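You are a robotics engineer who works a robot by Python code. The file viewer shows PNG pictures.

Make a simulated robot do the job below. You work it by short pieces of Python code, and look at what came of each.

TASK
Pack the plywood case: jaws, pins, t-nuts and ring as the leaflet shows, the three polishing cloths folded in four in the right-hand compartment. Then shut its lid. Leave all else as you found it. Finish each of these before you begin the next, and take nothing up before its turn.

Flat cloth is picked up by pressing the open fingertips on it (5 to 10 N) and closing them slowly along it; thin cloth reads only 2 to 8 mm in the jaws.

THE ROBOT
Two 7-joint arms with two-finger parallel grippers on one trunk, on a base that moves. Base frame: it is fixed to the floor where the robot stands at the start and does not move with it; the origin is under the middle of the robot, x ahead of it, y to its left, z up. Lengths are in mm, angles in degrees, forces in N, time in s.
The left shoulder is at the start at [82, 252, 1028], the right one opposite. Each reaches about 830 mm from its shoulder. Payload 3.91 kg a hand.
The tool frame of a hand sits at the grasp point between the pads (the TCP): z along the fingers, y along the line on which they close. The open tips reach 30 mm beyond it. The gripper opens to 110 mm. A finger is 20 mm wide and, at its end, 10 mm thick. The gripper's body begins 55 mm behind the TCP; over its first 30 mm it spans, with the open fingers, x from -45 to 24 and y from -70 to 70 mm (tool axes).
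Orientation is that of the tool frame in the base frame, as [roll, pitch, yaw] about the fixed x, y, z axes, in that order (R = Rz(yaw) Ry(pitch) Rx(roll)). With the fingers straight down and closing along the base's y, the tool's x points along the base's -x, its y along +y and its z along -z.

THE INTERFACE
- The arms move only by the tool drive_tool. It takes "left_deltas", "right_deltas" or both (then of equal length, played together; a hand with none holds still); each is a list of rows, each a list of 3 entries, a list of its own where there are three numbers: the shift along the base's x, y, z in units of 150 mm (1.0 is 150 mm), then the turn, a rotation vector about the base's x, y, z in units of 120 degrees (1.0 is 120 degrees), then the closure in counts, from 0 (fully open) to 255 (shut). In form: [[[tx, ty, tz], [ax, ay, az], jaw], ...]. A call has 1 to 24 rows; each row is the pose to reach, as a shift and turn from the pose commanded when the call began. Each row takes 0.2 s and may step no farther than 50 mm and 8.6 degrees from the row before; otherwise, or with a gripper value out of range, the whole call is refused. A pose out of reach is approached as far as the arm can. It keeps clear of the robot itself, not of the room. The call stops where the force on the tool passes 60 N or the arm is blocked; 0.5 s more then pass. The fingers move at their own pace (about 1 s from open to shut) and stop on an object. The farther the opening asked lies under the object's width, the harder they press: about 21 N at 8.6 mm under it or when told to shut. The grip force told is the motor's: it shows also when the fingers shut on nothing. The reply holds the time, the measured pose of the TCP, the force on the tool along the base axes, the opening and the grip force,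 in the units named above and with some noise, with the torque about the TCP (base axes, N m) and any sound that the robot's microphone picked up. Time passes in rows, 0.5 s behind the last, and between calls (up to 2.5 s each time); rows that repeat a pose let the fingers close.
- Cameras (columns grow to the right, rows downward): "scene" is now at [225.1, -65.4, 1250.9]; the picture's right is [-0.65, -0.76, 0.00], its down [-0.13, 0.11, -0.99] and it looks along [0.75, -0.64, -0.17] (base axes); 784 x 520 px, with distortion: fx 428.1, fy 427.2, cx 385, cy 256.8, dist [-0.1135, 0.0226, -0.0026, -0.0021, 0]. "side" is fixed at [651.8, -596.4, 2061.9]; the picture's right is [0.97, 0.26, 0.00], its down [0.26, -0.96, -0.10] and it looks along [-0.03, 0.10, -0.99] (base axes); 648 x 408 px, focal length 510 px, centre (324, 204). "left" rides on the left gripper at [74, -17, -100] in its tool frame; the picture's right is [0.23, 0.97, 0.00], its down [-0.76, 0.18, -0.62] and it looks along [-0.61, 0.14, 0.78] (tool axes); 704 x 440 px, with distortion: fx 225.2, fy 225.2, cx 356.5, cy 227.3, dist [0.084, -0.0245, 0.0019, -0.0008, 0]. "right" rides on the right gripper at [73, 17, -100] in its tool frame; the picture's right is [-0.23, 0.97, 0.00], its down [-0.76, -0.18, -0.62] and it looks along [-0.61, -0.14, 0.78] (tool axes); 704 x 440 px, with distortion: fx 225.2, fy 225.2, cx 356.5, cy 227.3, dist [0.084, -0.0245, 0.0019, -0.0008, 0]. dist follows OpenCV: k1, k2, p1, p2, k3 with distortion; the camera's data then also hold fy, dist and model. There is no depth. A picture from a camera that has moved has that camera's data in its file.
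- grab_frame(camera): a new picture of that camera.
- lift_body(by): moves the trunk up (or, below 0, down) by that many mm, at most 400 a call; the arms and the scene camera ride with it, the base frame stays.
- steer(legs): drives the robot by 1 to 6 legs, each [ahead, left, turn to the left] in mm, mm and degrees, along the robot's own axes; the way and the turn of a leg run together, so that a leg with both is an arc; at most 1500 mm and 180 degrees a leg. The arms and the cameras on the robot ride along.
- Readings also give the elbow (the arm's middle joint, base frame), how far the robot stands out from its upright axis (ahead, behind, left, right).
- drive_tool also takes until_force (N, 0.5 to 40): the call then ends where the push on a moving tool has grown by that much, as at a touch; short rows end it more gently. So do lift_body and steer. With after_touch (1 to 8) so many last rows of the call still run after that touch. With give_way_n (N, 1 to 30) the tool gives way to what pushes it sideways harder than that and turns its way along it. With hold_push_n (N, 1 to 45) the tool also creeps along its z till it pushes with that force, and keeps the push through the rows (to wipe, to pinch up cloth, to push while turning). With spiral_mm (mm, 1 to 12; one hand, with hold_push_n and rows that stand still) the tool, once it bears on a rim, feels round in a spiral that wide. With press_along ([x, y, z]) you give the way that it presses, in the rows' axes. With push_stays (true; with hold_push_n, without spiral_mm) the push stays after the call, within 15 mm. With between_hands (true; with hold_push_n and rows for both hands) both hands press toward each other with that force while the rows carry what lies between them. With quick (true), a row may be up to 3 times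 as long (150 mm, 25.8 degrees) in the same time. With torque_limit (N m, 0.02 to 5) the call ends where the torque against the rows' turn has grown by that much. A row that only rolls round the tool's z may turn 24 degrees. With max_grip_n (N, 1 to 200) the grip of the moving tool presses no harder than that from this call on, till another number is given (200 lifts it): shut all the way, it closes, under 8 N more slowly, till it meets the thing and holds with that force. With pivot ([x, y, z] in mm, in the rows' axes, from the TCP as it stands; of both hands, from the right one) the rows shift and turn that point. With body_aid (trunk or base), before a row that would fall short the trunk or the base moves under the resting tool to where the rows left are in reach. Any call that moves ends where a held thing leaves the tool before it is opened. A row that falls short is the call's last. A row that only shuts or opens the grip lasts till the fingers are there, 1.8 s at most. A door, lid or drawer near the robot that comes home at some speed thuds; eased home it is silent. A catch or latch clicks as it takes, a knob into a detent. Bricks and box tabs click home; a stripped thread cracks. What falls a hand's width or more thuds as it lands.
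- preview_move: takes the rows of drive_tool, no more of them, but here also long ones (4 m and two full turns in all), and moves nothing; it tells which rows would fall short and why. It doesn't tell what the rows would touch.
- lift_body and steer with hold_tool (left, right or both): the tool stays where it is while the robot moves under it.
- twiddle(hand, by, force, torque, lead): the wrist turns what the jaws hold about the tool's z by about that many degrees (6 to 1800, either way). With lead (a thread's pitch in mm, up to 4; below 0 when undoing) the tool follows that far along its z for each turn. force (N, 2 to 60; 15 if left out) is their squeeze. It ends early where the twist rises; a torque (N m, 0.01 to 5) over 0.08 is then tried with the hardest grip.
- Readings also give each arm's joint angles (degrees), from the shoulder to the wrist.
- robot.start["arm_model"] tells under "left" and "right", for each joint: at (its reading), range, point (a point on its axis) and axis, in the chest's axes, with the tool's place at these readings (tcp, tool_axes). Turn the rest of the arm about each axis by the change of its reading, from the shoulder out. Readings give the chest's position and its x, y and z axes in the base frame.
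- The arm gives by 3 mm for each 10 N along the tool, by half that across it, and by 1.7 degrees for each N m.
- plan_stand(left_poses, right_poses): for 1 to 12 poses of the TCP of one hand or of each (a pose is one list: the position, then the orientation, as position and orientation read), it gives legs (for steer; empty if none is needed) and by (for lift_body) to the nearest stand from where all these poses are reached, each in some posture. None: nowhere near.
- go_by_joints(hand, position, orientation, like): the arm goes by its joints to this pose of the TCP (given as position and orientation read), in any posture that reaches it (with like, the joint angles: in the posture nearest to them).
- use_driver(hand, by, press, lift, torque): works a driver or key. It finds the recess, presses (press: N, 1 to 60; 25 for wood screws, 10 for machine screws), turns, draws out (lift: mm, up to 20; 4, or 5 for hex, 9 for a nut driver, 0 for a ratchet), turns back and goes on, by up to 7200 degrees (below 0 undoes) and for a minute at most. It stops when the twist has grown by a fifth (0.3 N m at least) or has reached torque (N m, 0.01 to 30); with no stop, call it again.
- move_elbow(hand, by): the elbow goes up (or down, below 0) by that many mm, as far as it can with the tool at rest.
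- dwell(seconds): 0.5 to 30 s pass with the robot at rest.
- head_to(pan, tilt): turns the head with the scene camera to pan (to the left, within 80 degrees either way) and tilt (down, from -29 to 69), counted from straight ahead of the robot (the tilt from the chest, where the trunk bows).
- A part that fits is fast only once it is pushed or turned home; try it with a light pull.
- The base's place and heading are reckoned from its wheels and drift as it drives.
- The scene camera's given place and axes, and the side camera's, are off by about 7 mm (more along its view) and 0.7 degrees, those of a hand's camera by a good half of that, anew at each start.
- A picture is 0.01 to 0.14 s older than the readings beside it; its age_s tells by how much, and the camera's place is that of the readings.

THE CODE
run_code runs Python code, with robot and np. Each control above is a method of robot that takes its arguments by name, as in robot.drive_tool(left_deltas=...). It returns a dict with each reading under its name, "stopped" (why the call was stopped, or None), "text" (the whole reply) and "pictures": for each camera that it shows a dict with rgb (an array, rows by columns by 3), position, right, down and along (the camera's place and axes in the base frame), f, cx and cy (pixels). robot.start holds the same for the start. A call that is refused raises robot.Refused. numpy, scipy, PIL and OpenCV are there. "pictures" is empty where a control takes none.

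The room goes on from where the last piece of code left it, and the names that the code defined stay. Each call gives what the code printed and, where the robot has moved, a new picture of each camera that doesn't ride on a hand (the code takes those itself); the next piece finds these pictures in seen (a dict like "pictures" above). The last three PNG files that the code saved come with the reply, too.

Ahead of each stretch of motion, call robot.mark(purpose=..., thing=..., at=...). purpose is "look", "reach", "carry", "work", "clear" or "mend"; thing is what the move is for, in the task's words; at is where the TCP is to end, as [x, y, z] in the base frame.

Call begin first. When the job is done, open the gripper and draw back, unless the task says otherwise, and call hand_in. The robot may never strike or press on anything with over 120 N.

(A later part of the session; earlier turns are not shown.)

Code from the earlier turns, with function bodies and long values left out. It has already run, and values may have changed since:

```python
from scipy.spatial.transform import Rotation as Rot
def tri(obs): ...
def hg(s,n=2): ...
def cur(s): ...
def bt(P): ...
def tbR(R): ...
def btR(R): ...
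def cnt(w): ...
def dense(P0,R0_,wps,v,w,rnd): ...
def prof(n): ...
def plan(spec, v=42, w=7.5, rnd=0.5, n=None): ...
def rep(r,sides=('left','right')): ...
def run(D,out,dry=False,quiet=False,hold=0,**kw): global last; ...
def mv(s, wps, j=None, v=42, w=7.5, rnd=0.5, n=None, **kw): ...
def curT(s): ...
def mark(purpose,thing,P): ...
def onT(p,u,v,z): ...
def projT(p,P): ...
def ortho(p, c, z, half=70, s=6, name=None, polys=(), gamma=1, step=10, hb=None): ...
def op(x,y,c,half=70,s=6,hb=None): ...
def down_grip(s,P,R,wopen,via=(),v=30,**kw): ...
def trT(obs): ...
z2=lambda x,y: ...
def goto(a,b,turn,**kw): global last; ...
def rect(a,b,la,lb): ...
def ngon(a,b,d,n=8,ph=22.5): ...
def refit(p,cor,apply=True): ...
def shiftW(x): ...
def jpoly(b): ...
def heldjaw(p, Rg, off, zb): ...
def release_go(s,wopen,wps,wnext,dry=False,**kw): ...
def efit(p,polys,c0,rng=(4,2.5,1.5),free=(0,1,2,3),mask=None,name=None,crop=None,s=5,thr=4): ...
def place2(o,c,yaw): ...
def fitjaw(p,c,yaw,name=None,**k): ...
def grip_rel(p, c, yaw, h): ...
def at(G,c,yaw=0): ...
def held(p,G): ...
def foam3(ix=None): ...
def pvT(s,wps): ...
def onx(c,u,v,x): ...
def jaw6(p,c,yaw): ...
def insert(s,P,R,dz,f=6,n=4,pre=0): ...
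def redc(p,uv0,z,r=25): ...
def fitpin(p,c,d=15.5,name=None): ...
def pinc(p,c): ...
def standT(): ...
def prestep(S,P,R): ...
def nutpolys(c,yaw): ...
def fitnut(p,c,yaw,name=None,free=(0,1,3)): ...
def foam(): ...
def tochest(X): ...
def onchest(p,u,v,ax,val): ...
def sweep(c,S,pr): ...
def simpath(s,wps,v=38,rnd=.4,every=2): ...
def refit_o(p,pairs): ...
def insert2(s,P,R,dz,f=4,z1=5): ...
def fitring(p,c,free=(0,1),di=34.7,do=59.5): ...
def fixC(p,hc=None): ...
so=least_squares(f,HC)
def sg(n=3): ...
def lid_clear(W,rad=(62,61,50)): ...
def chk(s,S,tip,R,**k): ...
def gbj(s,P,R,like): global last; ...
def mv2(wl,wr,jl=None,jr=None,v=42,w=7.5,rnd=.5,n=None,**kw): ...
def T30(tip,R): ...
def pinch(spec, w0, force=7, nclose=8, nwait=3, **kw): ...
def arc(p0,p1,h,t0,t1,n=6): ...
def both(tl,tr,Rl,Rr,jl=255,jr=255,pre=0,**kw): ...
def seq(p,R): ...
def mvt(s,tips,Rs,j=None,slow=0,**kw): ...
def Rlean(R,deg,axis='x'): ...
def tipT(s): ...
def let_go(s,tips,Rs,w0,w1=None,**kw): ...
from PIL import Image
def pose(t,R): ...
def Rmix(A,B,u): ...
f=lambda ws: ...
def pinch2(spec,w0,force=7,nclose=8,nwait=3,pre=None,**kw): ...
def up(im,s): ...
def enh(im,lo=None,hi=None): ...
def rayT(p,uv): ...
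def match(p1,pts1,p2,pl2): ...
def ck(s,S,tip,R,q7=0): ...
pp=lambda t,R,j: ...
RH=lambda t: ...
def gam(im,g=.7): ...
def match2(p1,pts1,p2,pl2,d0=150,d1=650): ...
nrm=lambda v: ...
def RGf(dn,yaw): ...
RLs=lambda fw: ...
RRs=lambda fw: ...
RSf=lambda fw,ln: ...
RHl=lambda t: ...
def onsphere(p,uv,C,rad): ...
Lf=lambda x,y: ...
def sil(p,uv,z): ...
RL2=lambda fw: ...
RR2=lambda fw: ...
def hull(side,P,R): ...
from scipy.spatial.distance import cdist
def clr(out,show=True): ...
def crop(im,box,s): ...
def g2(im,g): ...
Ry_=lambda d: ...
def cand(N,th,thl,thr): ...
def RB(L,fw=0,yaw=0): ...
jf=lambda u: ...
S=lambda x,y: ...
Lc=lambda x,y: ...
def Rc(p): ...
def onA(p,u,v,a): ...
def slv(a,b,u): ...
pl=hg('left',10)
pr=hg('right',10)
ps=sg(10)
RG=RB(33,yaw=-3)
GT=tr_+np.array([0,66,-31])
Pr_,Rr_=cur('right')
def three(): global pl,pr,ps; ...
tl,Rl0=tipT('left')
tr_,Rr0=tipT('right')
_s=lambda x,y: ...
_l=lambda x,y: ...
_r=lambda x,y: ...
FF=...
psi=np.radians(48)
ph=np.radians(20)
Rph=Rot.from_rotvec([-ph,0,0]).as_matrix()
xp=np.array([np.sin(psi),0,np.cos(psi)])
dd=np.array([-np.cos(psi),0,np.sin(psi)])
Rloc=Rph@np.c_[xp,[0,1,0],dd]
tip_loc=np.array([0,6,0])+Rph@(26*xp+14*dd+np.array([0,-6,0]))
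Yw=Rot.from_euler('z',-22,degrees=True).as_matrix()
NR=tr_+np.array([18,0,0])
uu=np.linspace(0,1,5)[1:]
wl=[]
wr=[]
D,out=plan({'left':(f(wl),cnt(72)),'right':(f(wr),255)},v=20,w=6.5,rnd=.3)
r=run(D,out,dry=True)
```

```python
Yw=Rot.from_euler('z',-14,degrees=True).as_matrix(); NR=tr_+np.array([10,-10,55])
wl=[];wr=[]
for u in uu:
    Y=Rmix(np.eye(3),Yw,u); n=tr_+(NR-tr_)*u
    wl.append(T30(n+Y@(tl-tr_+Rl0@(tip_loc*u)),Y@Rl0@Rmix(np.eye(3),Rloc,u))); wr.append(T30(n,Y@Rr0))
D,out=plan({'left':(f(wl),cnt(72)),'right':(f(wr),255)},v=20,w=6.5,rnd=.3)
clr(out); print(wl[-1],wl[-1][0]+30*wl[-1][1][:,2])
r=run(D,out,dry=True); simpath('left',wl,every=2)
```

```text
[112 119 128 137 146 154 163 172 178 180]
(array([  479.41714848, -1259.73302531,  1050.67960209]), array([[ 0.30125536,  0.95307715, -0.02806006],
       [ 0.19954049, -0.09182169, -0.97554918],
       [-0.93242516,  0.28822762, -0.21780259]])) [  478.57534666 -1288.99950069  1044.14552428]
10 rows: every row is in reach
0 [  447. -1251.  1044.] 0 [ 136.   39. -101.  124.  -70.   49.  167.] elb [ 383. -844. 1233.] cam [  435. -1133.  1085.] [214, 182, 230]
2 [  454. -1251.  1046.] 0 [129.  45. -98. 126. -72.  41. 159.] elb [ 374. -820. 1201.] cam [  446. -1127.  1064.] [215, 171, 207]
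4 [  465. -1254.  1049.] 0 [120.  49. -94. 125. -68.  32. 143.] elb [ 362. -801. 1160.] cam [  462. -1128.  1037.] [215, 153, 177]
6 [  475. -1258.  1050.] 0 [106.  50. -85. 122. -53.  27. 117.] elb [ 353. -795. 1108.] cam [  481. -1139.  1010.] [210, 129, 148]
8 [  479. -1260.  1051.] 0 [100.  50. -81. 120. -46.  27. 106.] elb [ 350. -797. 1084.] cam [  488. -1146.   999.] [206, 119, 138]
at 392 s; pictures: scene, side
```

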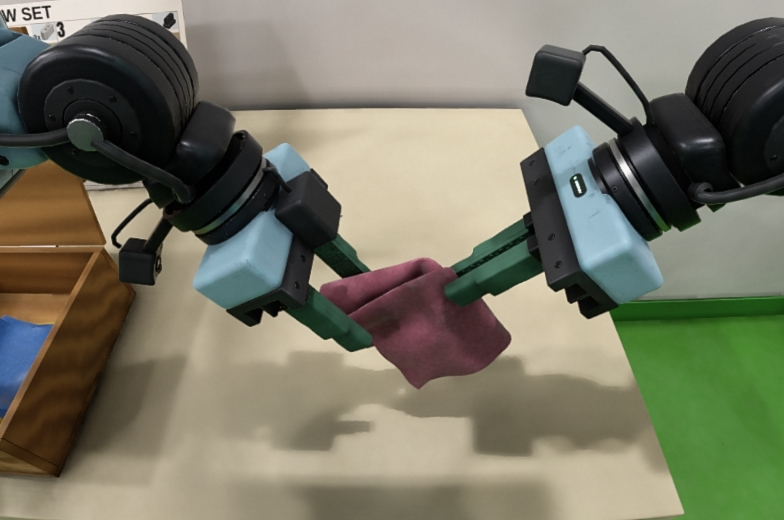

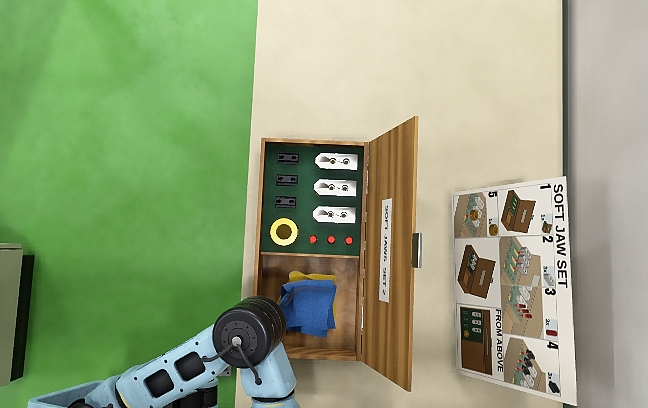

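```python
NR=tr_+np.array([10,-10,68]); wl=[];wr=[]
for u in uu:
    Y=Rmix(np.eye(3),Yw,u); n=tr_+(NR-tr_)*u
    wl.append(T30(n+Y@(tl-tr_+Rl0@(tip_loc*u)),Y@Rl0@Rmix(np.eye(3),Rloc,u))); wr.append(T30(n,Y@Rr0))
D,out=plan({'left':(f(wl),cnt(72)),'right':(f(wr),255)},v=20,w=6.5,rnd=.3)
r=run(D,out,dry=True)
def three(c=None):
    global pl,pr,ps,so
    pl=hg('left',8); pr=hg('right',8); ps=sg(8)
    u,v=np.array(projT(ps,tipT('right')[0])).ravel(); so=(int(u-170),int(v-65))
    Image.fromarray(crop(g2(ps['rgb'],.6),(so[0],so[1],so[0]+260,so[1]+200),5)).save('s.png')
    A=crop(g2(pl['rgb'],.6),(260,60,450,300),4); B=crop(g2(pr['rgb'],.8),(275,0,425,240),4)
    Image.fromarray(np.hstack([A,B])).save('h.png'); print(so)
if 'every row' in r['text']:
    mark('mend','pink polishing cloth',wl[-1][0])
    r=run(D,out); three()
```

```text
10 rows: every row is in reach
t 394.1 stopped None []
  left T [  480.1 -1258.5  1062.5] F [0.2, 0.5, -0.9] M [-0.13, -0.01, -0.02] w 72.2 g 0.1 q [98.3, 49.7, -76.5, 120.4, -48.9, 28.8, 110.3] elb [ 350. -797. 1080.]
  right T [  448.7 -1363.5  1138.2] F [0.9, -0.4, 0.5] M [0.0, 0.09, 0.11] w 4.2 g 21.0 q [134.8, 51.6, -83.2, 130.6, -75.1, 56.8, 11.8] elb [  333. -1779.  1223.]
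(308, 152)
at 395 s; pictures: scene, side, s.png, h.png
```

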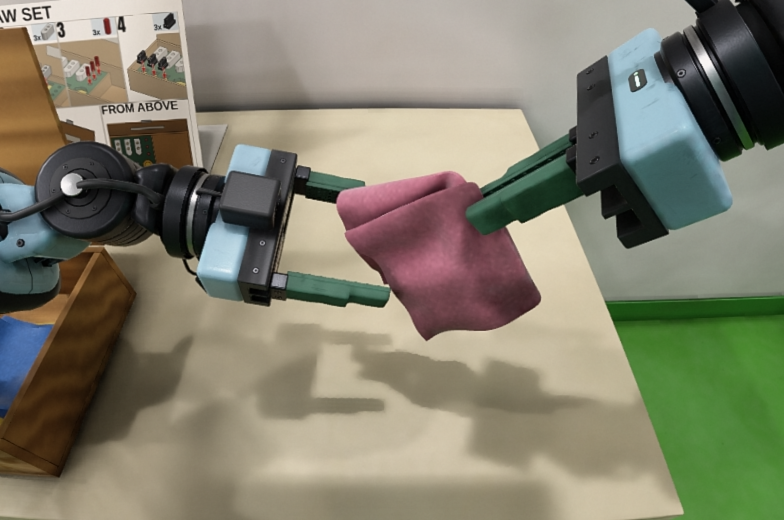

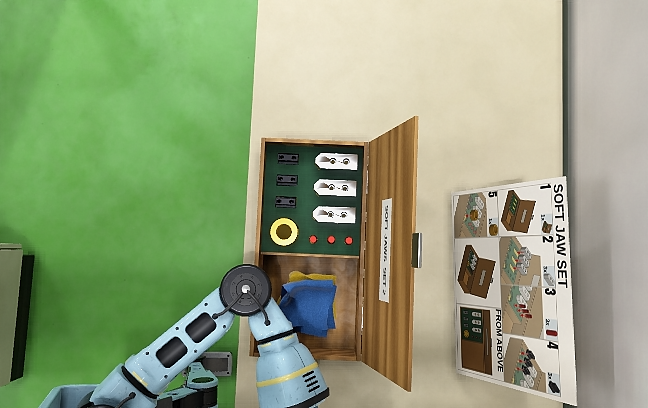

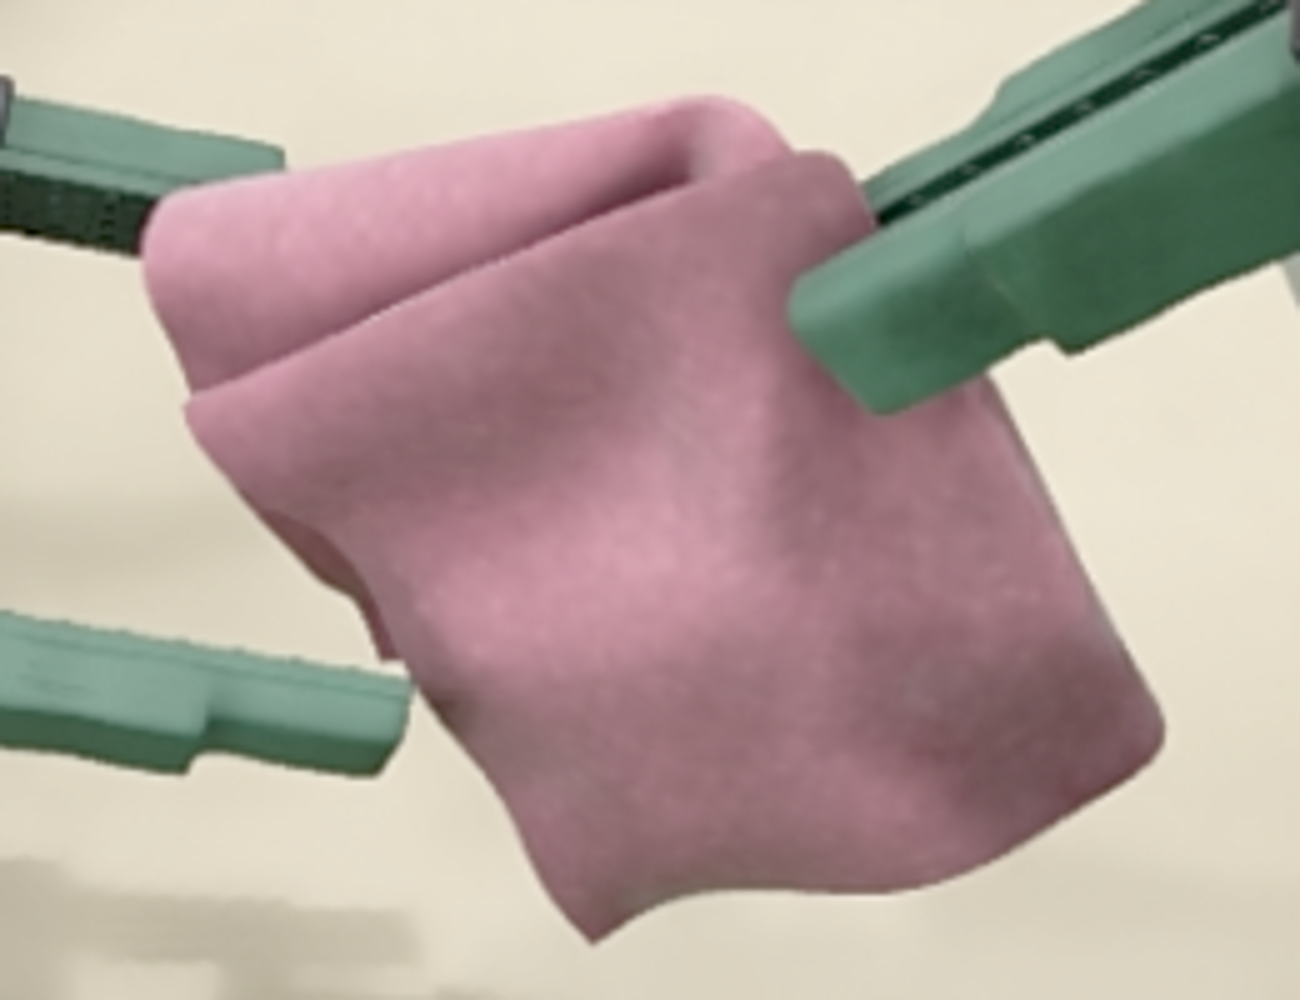

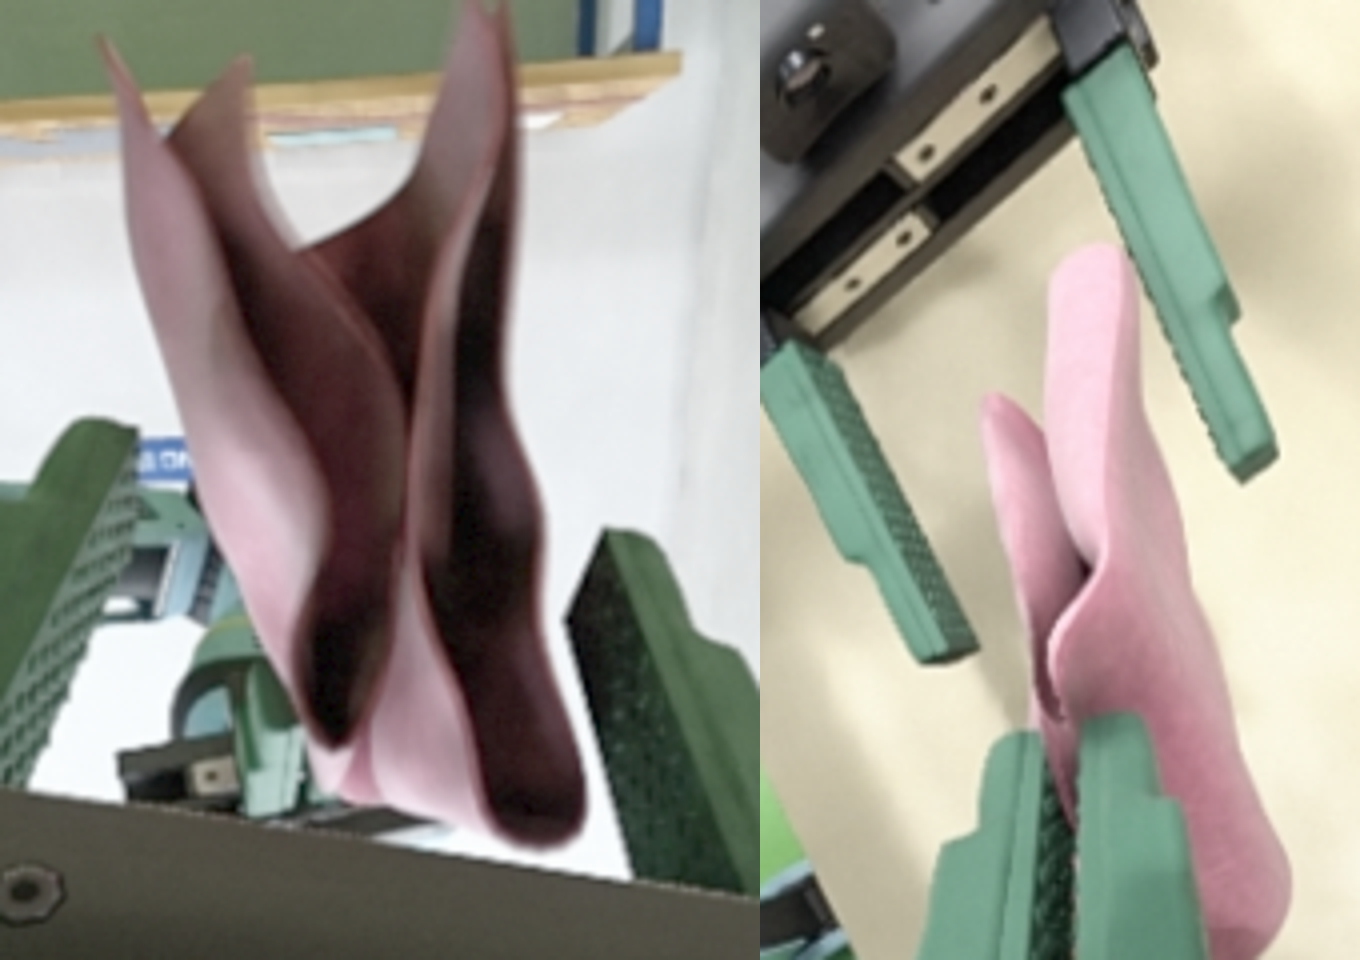

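```python
tl,Rl0=tipT('left'); tr_,Rr0=tipT('right')
_s=lambda x,y:(ps,so[0]+x/5,so[1]+y/5); _l=lambda x,y:(pl,260+x/4,60+y/4); _r=lambda x,y:(pr,275+(x-760)/4,y/4)
FF={'near crest end':[_l(338,748),_r(992,395),_s(186,405)],
 'far crest end A':[_l(578,832),_r(1110,245),_s(172,195)],
 'far crest end B':[_l(490,832),_r(1052,275),_s(143,250)],
 'near outer edge':[_l(327,510),_s(330,545)],
 'corner near outer':[_l(102,36),_s(594,943)],
}
for k,v in FF.items():
    P,e=tri(v); T=bt(P); print(k,'relR',(T-tr_).round(0),'left tool (from tips)',(Rl0.T@(T-tl)).round(0),e)
print((Rl0.T@(tr_-tl)).round(0))
```

```text
near crest end relR [ 21.  89. -37.] left tool (from tips) [-14.  -0. -38.] [0.9 0.4 1. ]
far crest end A relR [ 54.  92. -24.] left tool (from tips) [-16.  34. -45.] [1.  0.6 1.2]
far crest end B relR [ 42.  96. -26.] left tool (from tips) [-17.  22. -47.] [1.7 0.6 2.1]
near outer edge relR [ 20.  69. -66.] left tool (from tips) [  9.  -8. -12.] [0. 0.]
corner near outer relR [ -14.   24. -130.] left tool (from tips) [ 49. -54.  47.] [0.7 0.7]
[-73.  -1.  41.]
at 395 s; pictures: none, as the robot has not moved
```

```python
GT2=tl+Rl0@np.array([1,8,2])
D={'left':cur('left')}
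us=[.4,.9,1,1,1,1]; ws=[64,50,36,22,10,None]
out={'left':[pp(tl+(GT2-tl)*u,Rl0,cnt(w) if w else 255) for u,w in zip(us,ws)]}
mark('mend','pink polishing cloth',T30(GT2,Rl0)[0])
r=run(D,out); three()
```

```text
t 397.1 stopped None []
  left T [  488.2 -1261.1  1063.7] F [0.1, 0.0, -0.7] M [-0.11, -0.02, -0.03] w 4.6 g 18.3 q [98.4, 48.6, -76.2, 118.6, -48.7, 29.5, 109.8] elb [ 354. -801. 1079.]
(308, 152)
at 398 s; pictures: scene, side, s.png, h.png
```

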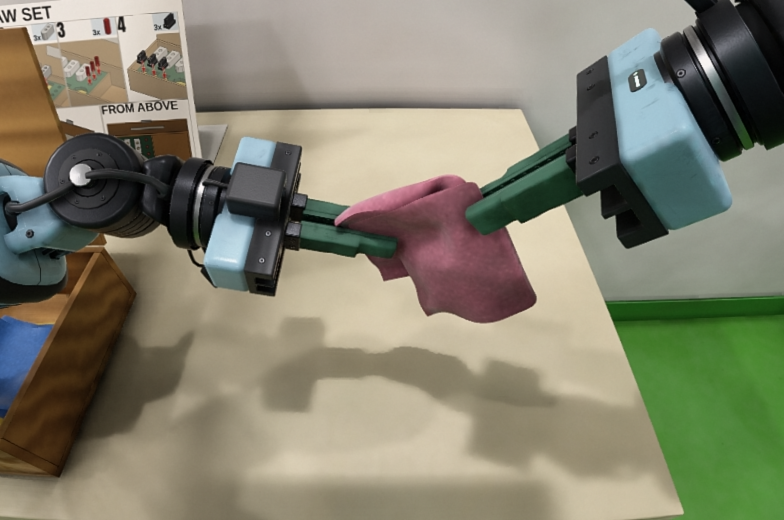

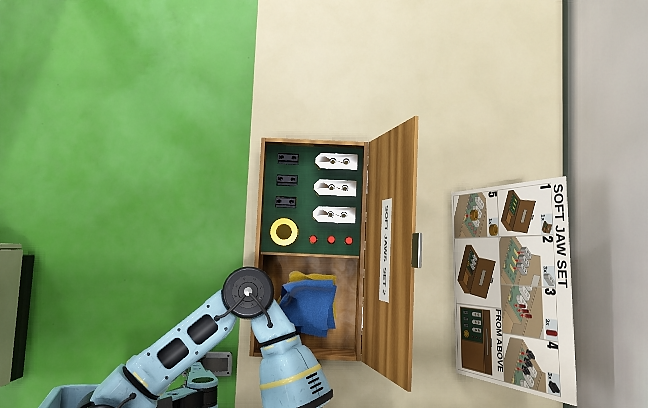

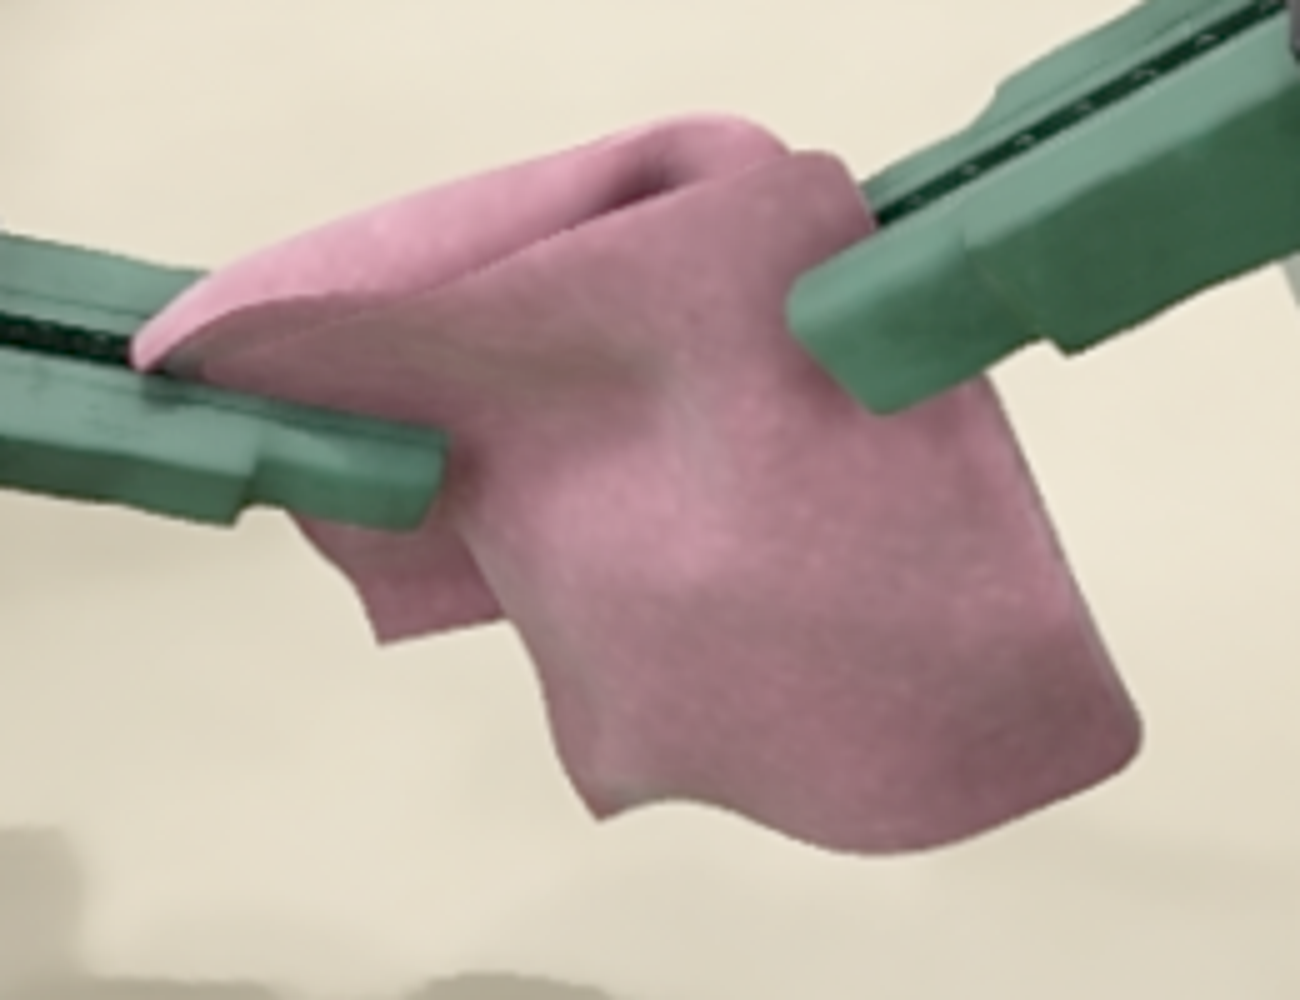

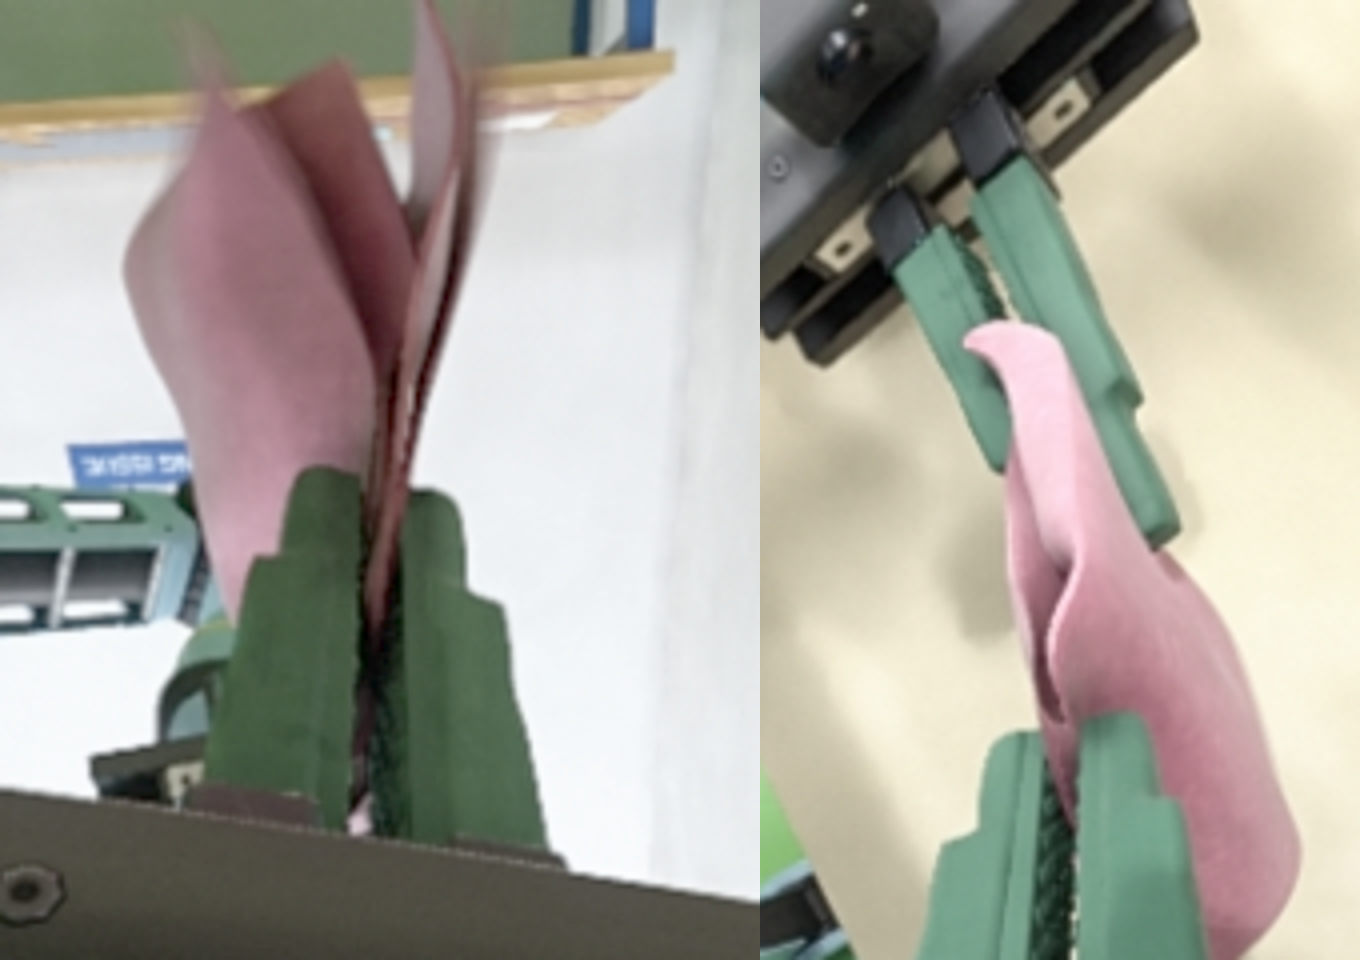

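```python
tl,Rl0=tipT('left'); tr_,Rr0=tipT('right'); dv=tl-tr_; print(dv,np.linalg.norm(dv))
Ld=np.linalg.norm(dv)-1
NE=np.array([424,-1310,1066.]); dE=np.array([4,np.sqrt(Ld**2-16-4),-2.]); RLe=RB(29,yaw=-7); RRe=RB(-42,yaw=-2)
uu=np.linspace(0,1,6)[1:]
wl=[T30(tr_+(NE-tr_)*u+slv(dv,dE,u),Rmix(Rl0,RLe,u)) for u in uu]
wr=[T30(tr_+(NE-tr_)*u,Rmix(Rr0,RRe,u)) for u in uu]
D,out=plan({'left':(f(wl),255),'right':(f(wr),255)},v=22,w=6,rnd=.3)
print(min(clr(out,False))); r=run(D,out,dry=True); simpath('left',wl,every=3)
dS=np.array([57+50,-1286+860,0])
LAY=[(317,1005,0),(352,982,-2),(392,960,-5),(428,936,-8),(450,922,-10),(465,915,-10),(490,917,-10)]
wl2=wl+[T30(np.array((a,-882,z))+dE+dS,RB(29,fw,-7)) for a,z,fw in LAY]
wr2=wr+[T30(np.array((a,-882,z))+dS,RB(-42,fw,-2)) for a,z,fw in LAY]
D2,out2=plan({'left':(f(wl2),255),'right':(f(wr2),255)},v=36,w=8,rnd=.3)
run(D2,out2,dry=True)
def lidgap(pts):
    n=np.array([-np.cos(np.radians(16)),0,np.sin(np.radians(16))]); up_=np.array([n[2],0,-n[0]])
    q=pts-np.array([583,0,948]); m=(q@up_>-5)&(q@up_<250)&(pts[:,1]>-960)
    return round((q@n)[m].min()) if m.any() else None
for (P,R),(P2,R2) in zip(wl2[5:],wr2[5:]):
    hl=hull('left',P-dS,R); hr=hull('right',P2-dS,R2)
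    print((P-dS+30*R[:,2]).round(0),R[:,2].round(2),'lid',lidgap(hl),lidgap(hr),'lowest',hl[hl[:,2].argmin()].round(0),hr[hr[:,2].argmin()].round(0))
```

```text
[ 32.66600537  51.85298033 -57.58688308] 84.09547299806185
100.45513556188205
11 rows: every row is in reach
0 [  487. -1261.  1065.] 0 [101.  49. -79. 119. -49.  29. 111.] elb [ 355. -800. 1090.] cam [  495. -1145.  1016.] [203, 118, 138]
3 [  468. -1236.  1073.] 0 [122.  52. -92. 124. -57.  35. 133.] elb [ 349. -789. 1168.] cam [  470. -1111.  1059.] [229, 148, 163]
6 [  444. -1218.  1084.] 0 [134.  48. -94. 125. -62.  52. 153.] elb [ 354. -803. 1217.] cam [  442. -1096.  1112.] [238, 182, 205]
9 [  430. -1213.  1090.] 0 [139.  44. -94. 125. -61.  63. 161.] elb [ 362. -823. 1245.] cam [  426. -1098.  1142.] [237, 200, 235]
17 rows: every row is in reach
[ 321. -799. 1003.] [-0.06 -0.48 -0.87] lid 210 220 lowest [ 303. -659. 1055.] [ 292. -973. 1037.]
[ 356. -799.  980.] [-0.09 -0.48 -0.87] lid 168 177 lowest [ 375. -664. 1032.] [ 372. -975. 1013.]
[ 396. -799.  958.] [-0.13 -0.47 -0.87] lid 119 130 lowest [ 418. -664. 1010.] [ 413. -975.  990.]
[ 432. -799.  934.] [-0.18 -0.47 -0.87] lid 74 85 lowest [ 457. -665.  986.] [ 451. -975.  964.]
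[ 454. -799.  920.] [-0.21 -0.46 -0.86] lid 47 59 lowest [ 541. -747.  970.] [ 474. -975.  949.]
[ 469. -799.  913.] [-0.21 -0.46 -0.86] lid 30 43 lowest [ 556. -747.  963.] [ 489. -975.  942.]
[ 494. -799.  915.] [-0.21 -0.46 -0.86] lid 7 19 lowest [ 581. -747.  965.] [ 514. -975.  944.]
at 398 s; pictures: scene, side
```

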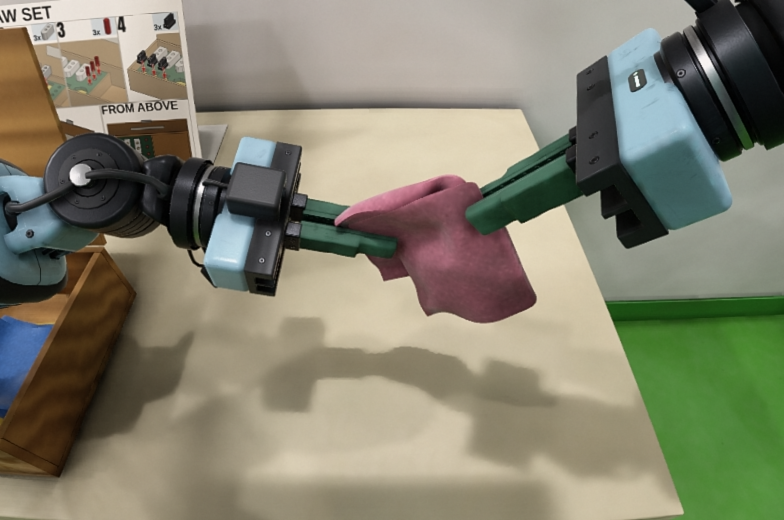

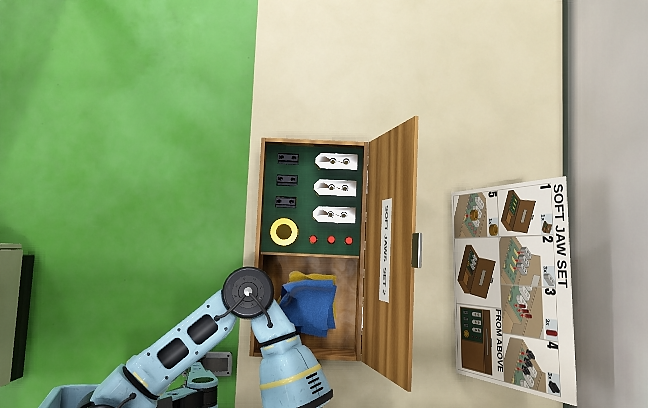

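```python
mark('carry','pink polishing cloth',wl[-1][0])
r=run(D,out); three()
```

```text
t 400.3 stopped None []
  left T [  429.3 -1211.5  1089.5] F [0.6, -2.2, -1.4] M [-0.13, -0.04, 0.02] w 4.4 g 18.6 q [139.9, 44.1, -95.8, 125.0, -60.9, 61.7, 161.2] elb [ 360. -822. 1250.]
  right T [  423.7 -1330.9  1088.6] F [-0.1, 2.2, 0.2] M [0.16, 0.06, 0.03] w 4.0 g 21.1 q [126.0, 46.9, -84.1, 130.7, -73.3, 53.4, -4.0] elb [  360. -1759.  1193.]
(253, 236)
at 400 s; pictures: scene, side, s.png, h.png
```

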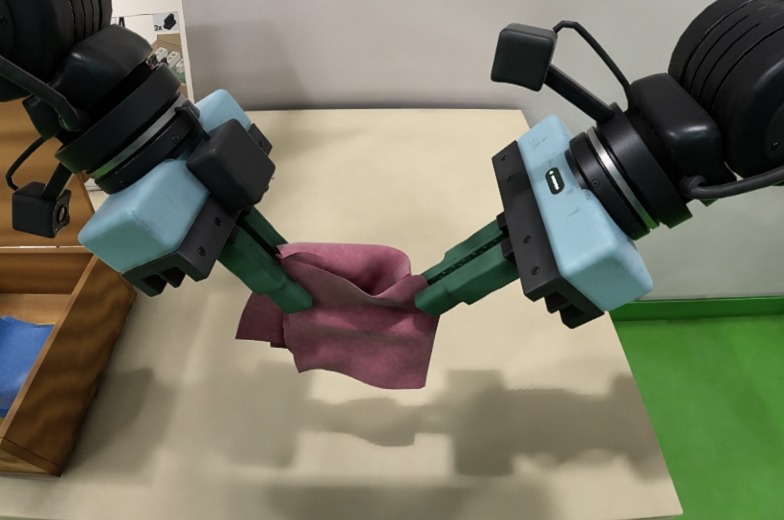

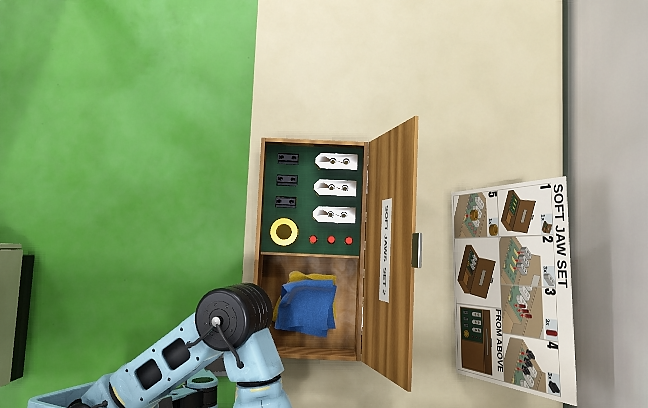

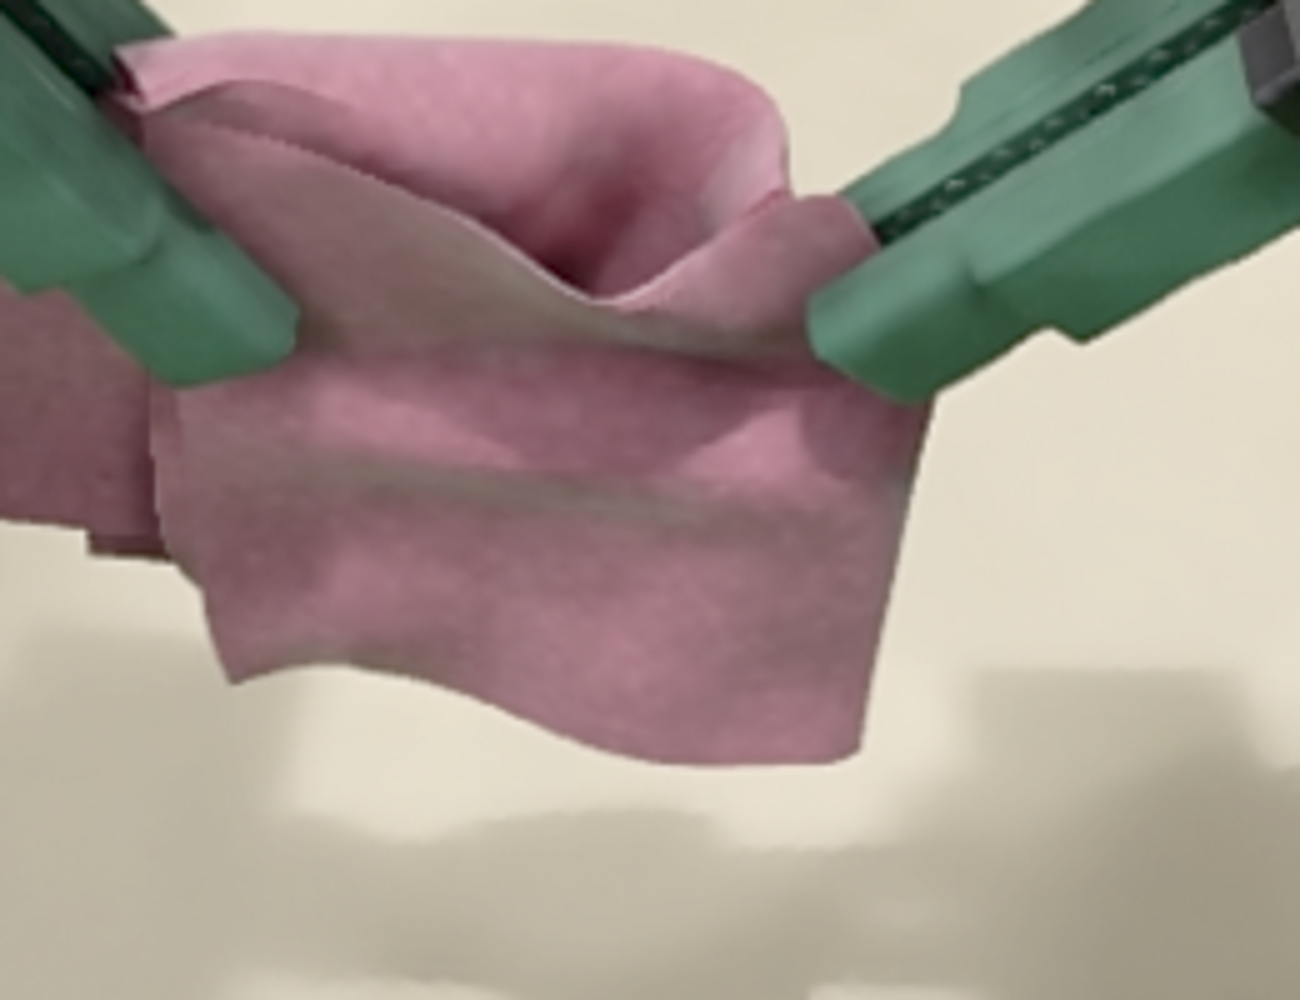

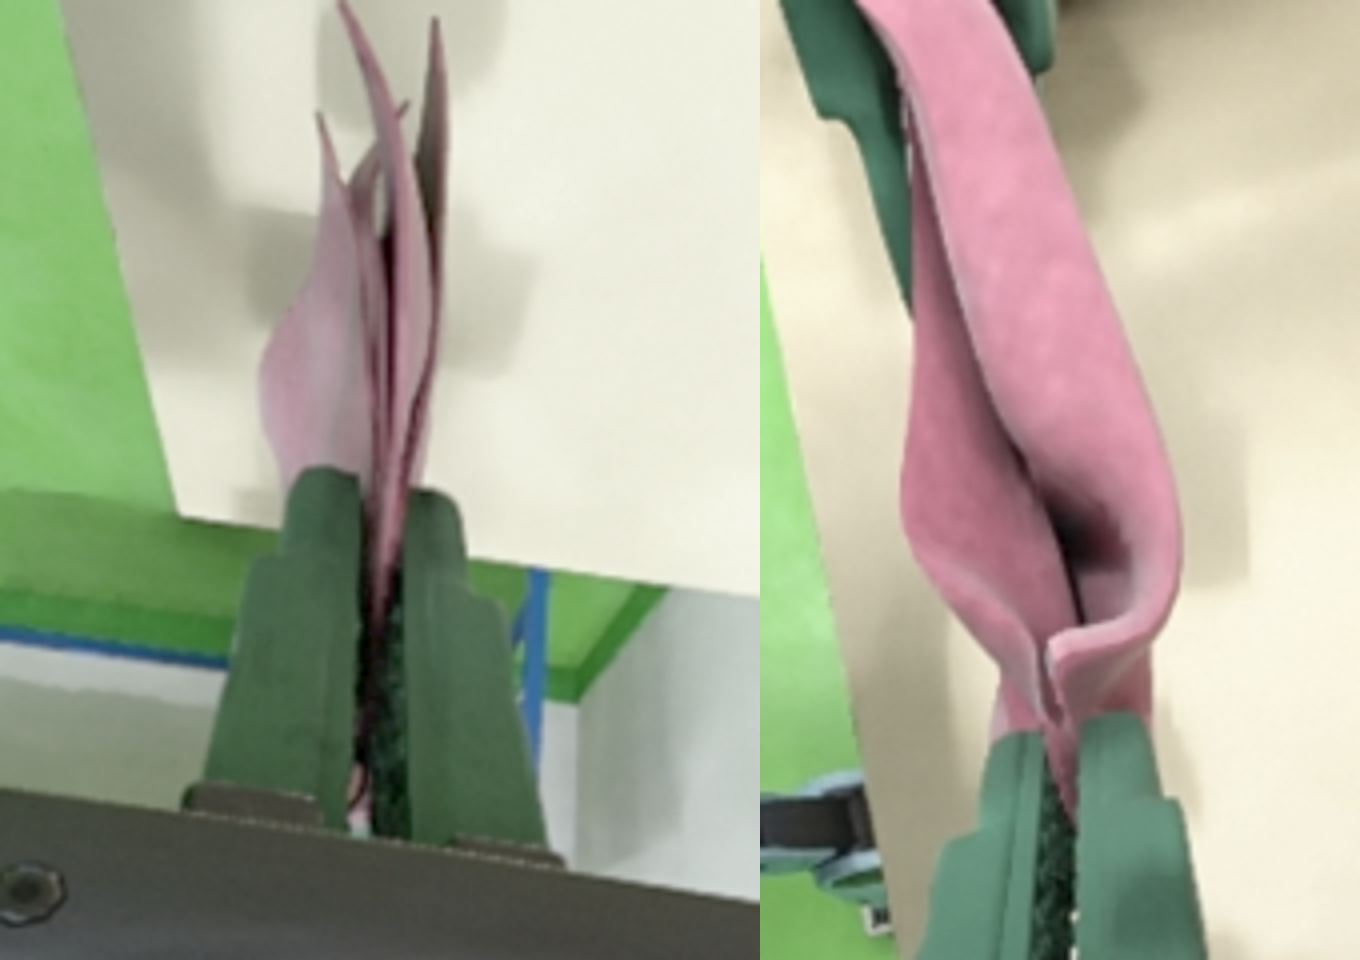

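```python
tl,Rl0=tipT('left'); tr_,Rr0=tipT('right')
_s=lambda x,y:(ps,so[0]+x/5,so[1]+y/5); _l=lambda x,y:(pl,260+x/4,60+y/4); _r=lambda x,y:(pr,275+(x-760)/4,y/4)
Image.fromarray(crop(g2(ps['rgb'],.6),(220,230,450,400),5)).save('s.png')
sc={'A':(ps,235.5,339.5),'B':_s(88,552),'C':_s(232,682)}
lc={'near outer':_l(320,113),'near inner':_l(408,103),'far inner':_l(342,2),'far outer':_l(435,18)}
for k,v in sc.items():
    for k2,v2 in lc.items():
        P,e=tri([v,v2]); 
        if e.max()<5: print(k,k2,(bt(P)-tr_).round(0),e)
for nm,(x,y),aa in [('spine end',(860,750),420),('spine end',(860,750),410)]:
    print(nm,(onA(ps,so[0]+x/5,so[1]+y/5,aa)-tr_).round(0))
print(tl-tr_)
```

```text
A near outer [-11. 134. -29.] [3. 3.]
A far inner [ -8. 138. -39.] [0.5 0.5]
B near outer [-10. 115. -49.] [1.9 1.9]
B near inner [ -1. 116. -58.] [2.4 2.4]
B far outer [  3. 120. -68.] [0.3 0.3]
C near outer [-15.  95. -78.] [0.4 0.4]
C far inner [-10. 101. -95.] [3.5 3.5]
C far outer [   1.   99. -104.] [3.4 3.4]
spine end [  -4.  -11. -129.]
spine end [ -14.   -8. -107.]
[ 3.27880137 83.01560556 -2.27521344]
at 400 s; pictures: s.png
```

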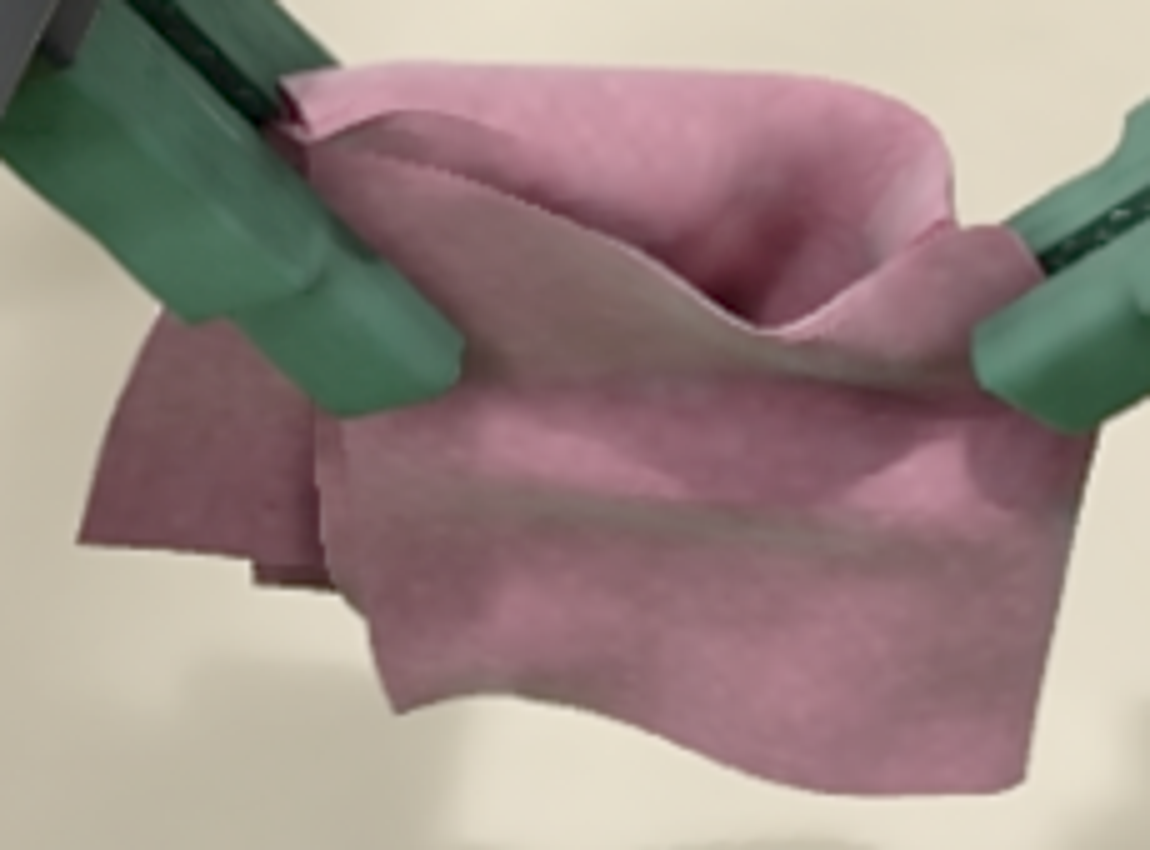

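```python
dE=np.array([3,80.5,-13.]); RLe=RB(41,yaw=-4); RRe=RB(-55,yaw=-2); NE=tr_+[0,0,6]
D,out=plan({'left':(f([T30(NE+dE,RLe)]),255),'right':(f([T30(NE,RRe)]),255)},v=20,w=6,rnd=.3)
r=run(D,out,dry=True)
if 'every row' in r['text']:
    mark('mend','pink polishing cloth',T30(NE+dE,RLe)[0])
    r=run(D,out); three()
    Image.fromarray(crop(g2(ps['rgb'],.6),(220,230,450,400),5)).save('s.png')
```

```text
4 rows: every row is in reach
t 401.6 stopped None []
  left T [  429.  -1208.2  1081.5] F [0.2, 0.2, -0.9] M [-0.06, -0.01, -0.02] w 4.4 g 18.7 q [133.7, 51.4, -94.4, 128.7, -61.4, 51.6, 158.2] elb [ 342. -791. 1215.]
  right T [  423.8 -1335.3  1089.8] F [0.9, -0.2, 0.4] M [0.01, 0.04, 0.07] w 4.0 g 21.0 q [117.9, 53.4, -81.0, 133.4, -72.5, 42.6, -11.5] elb [  337. -1786.  1159.]
(254, 230)
at 402 s; pictures: scene, side, h.png, s.png
```

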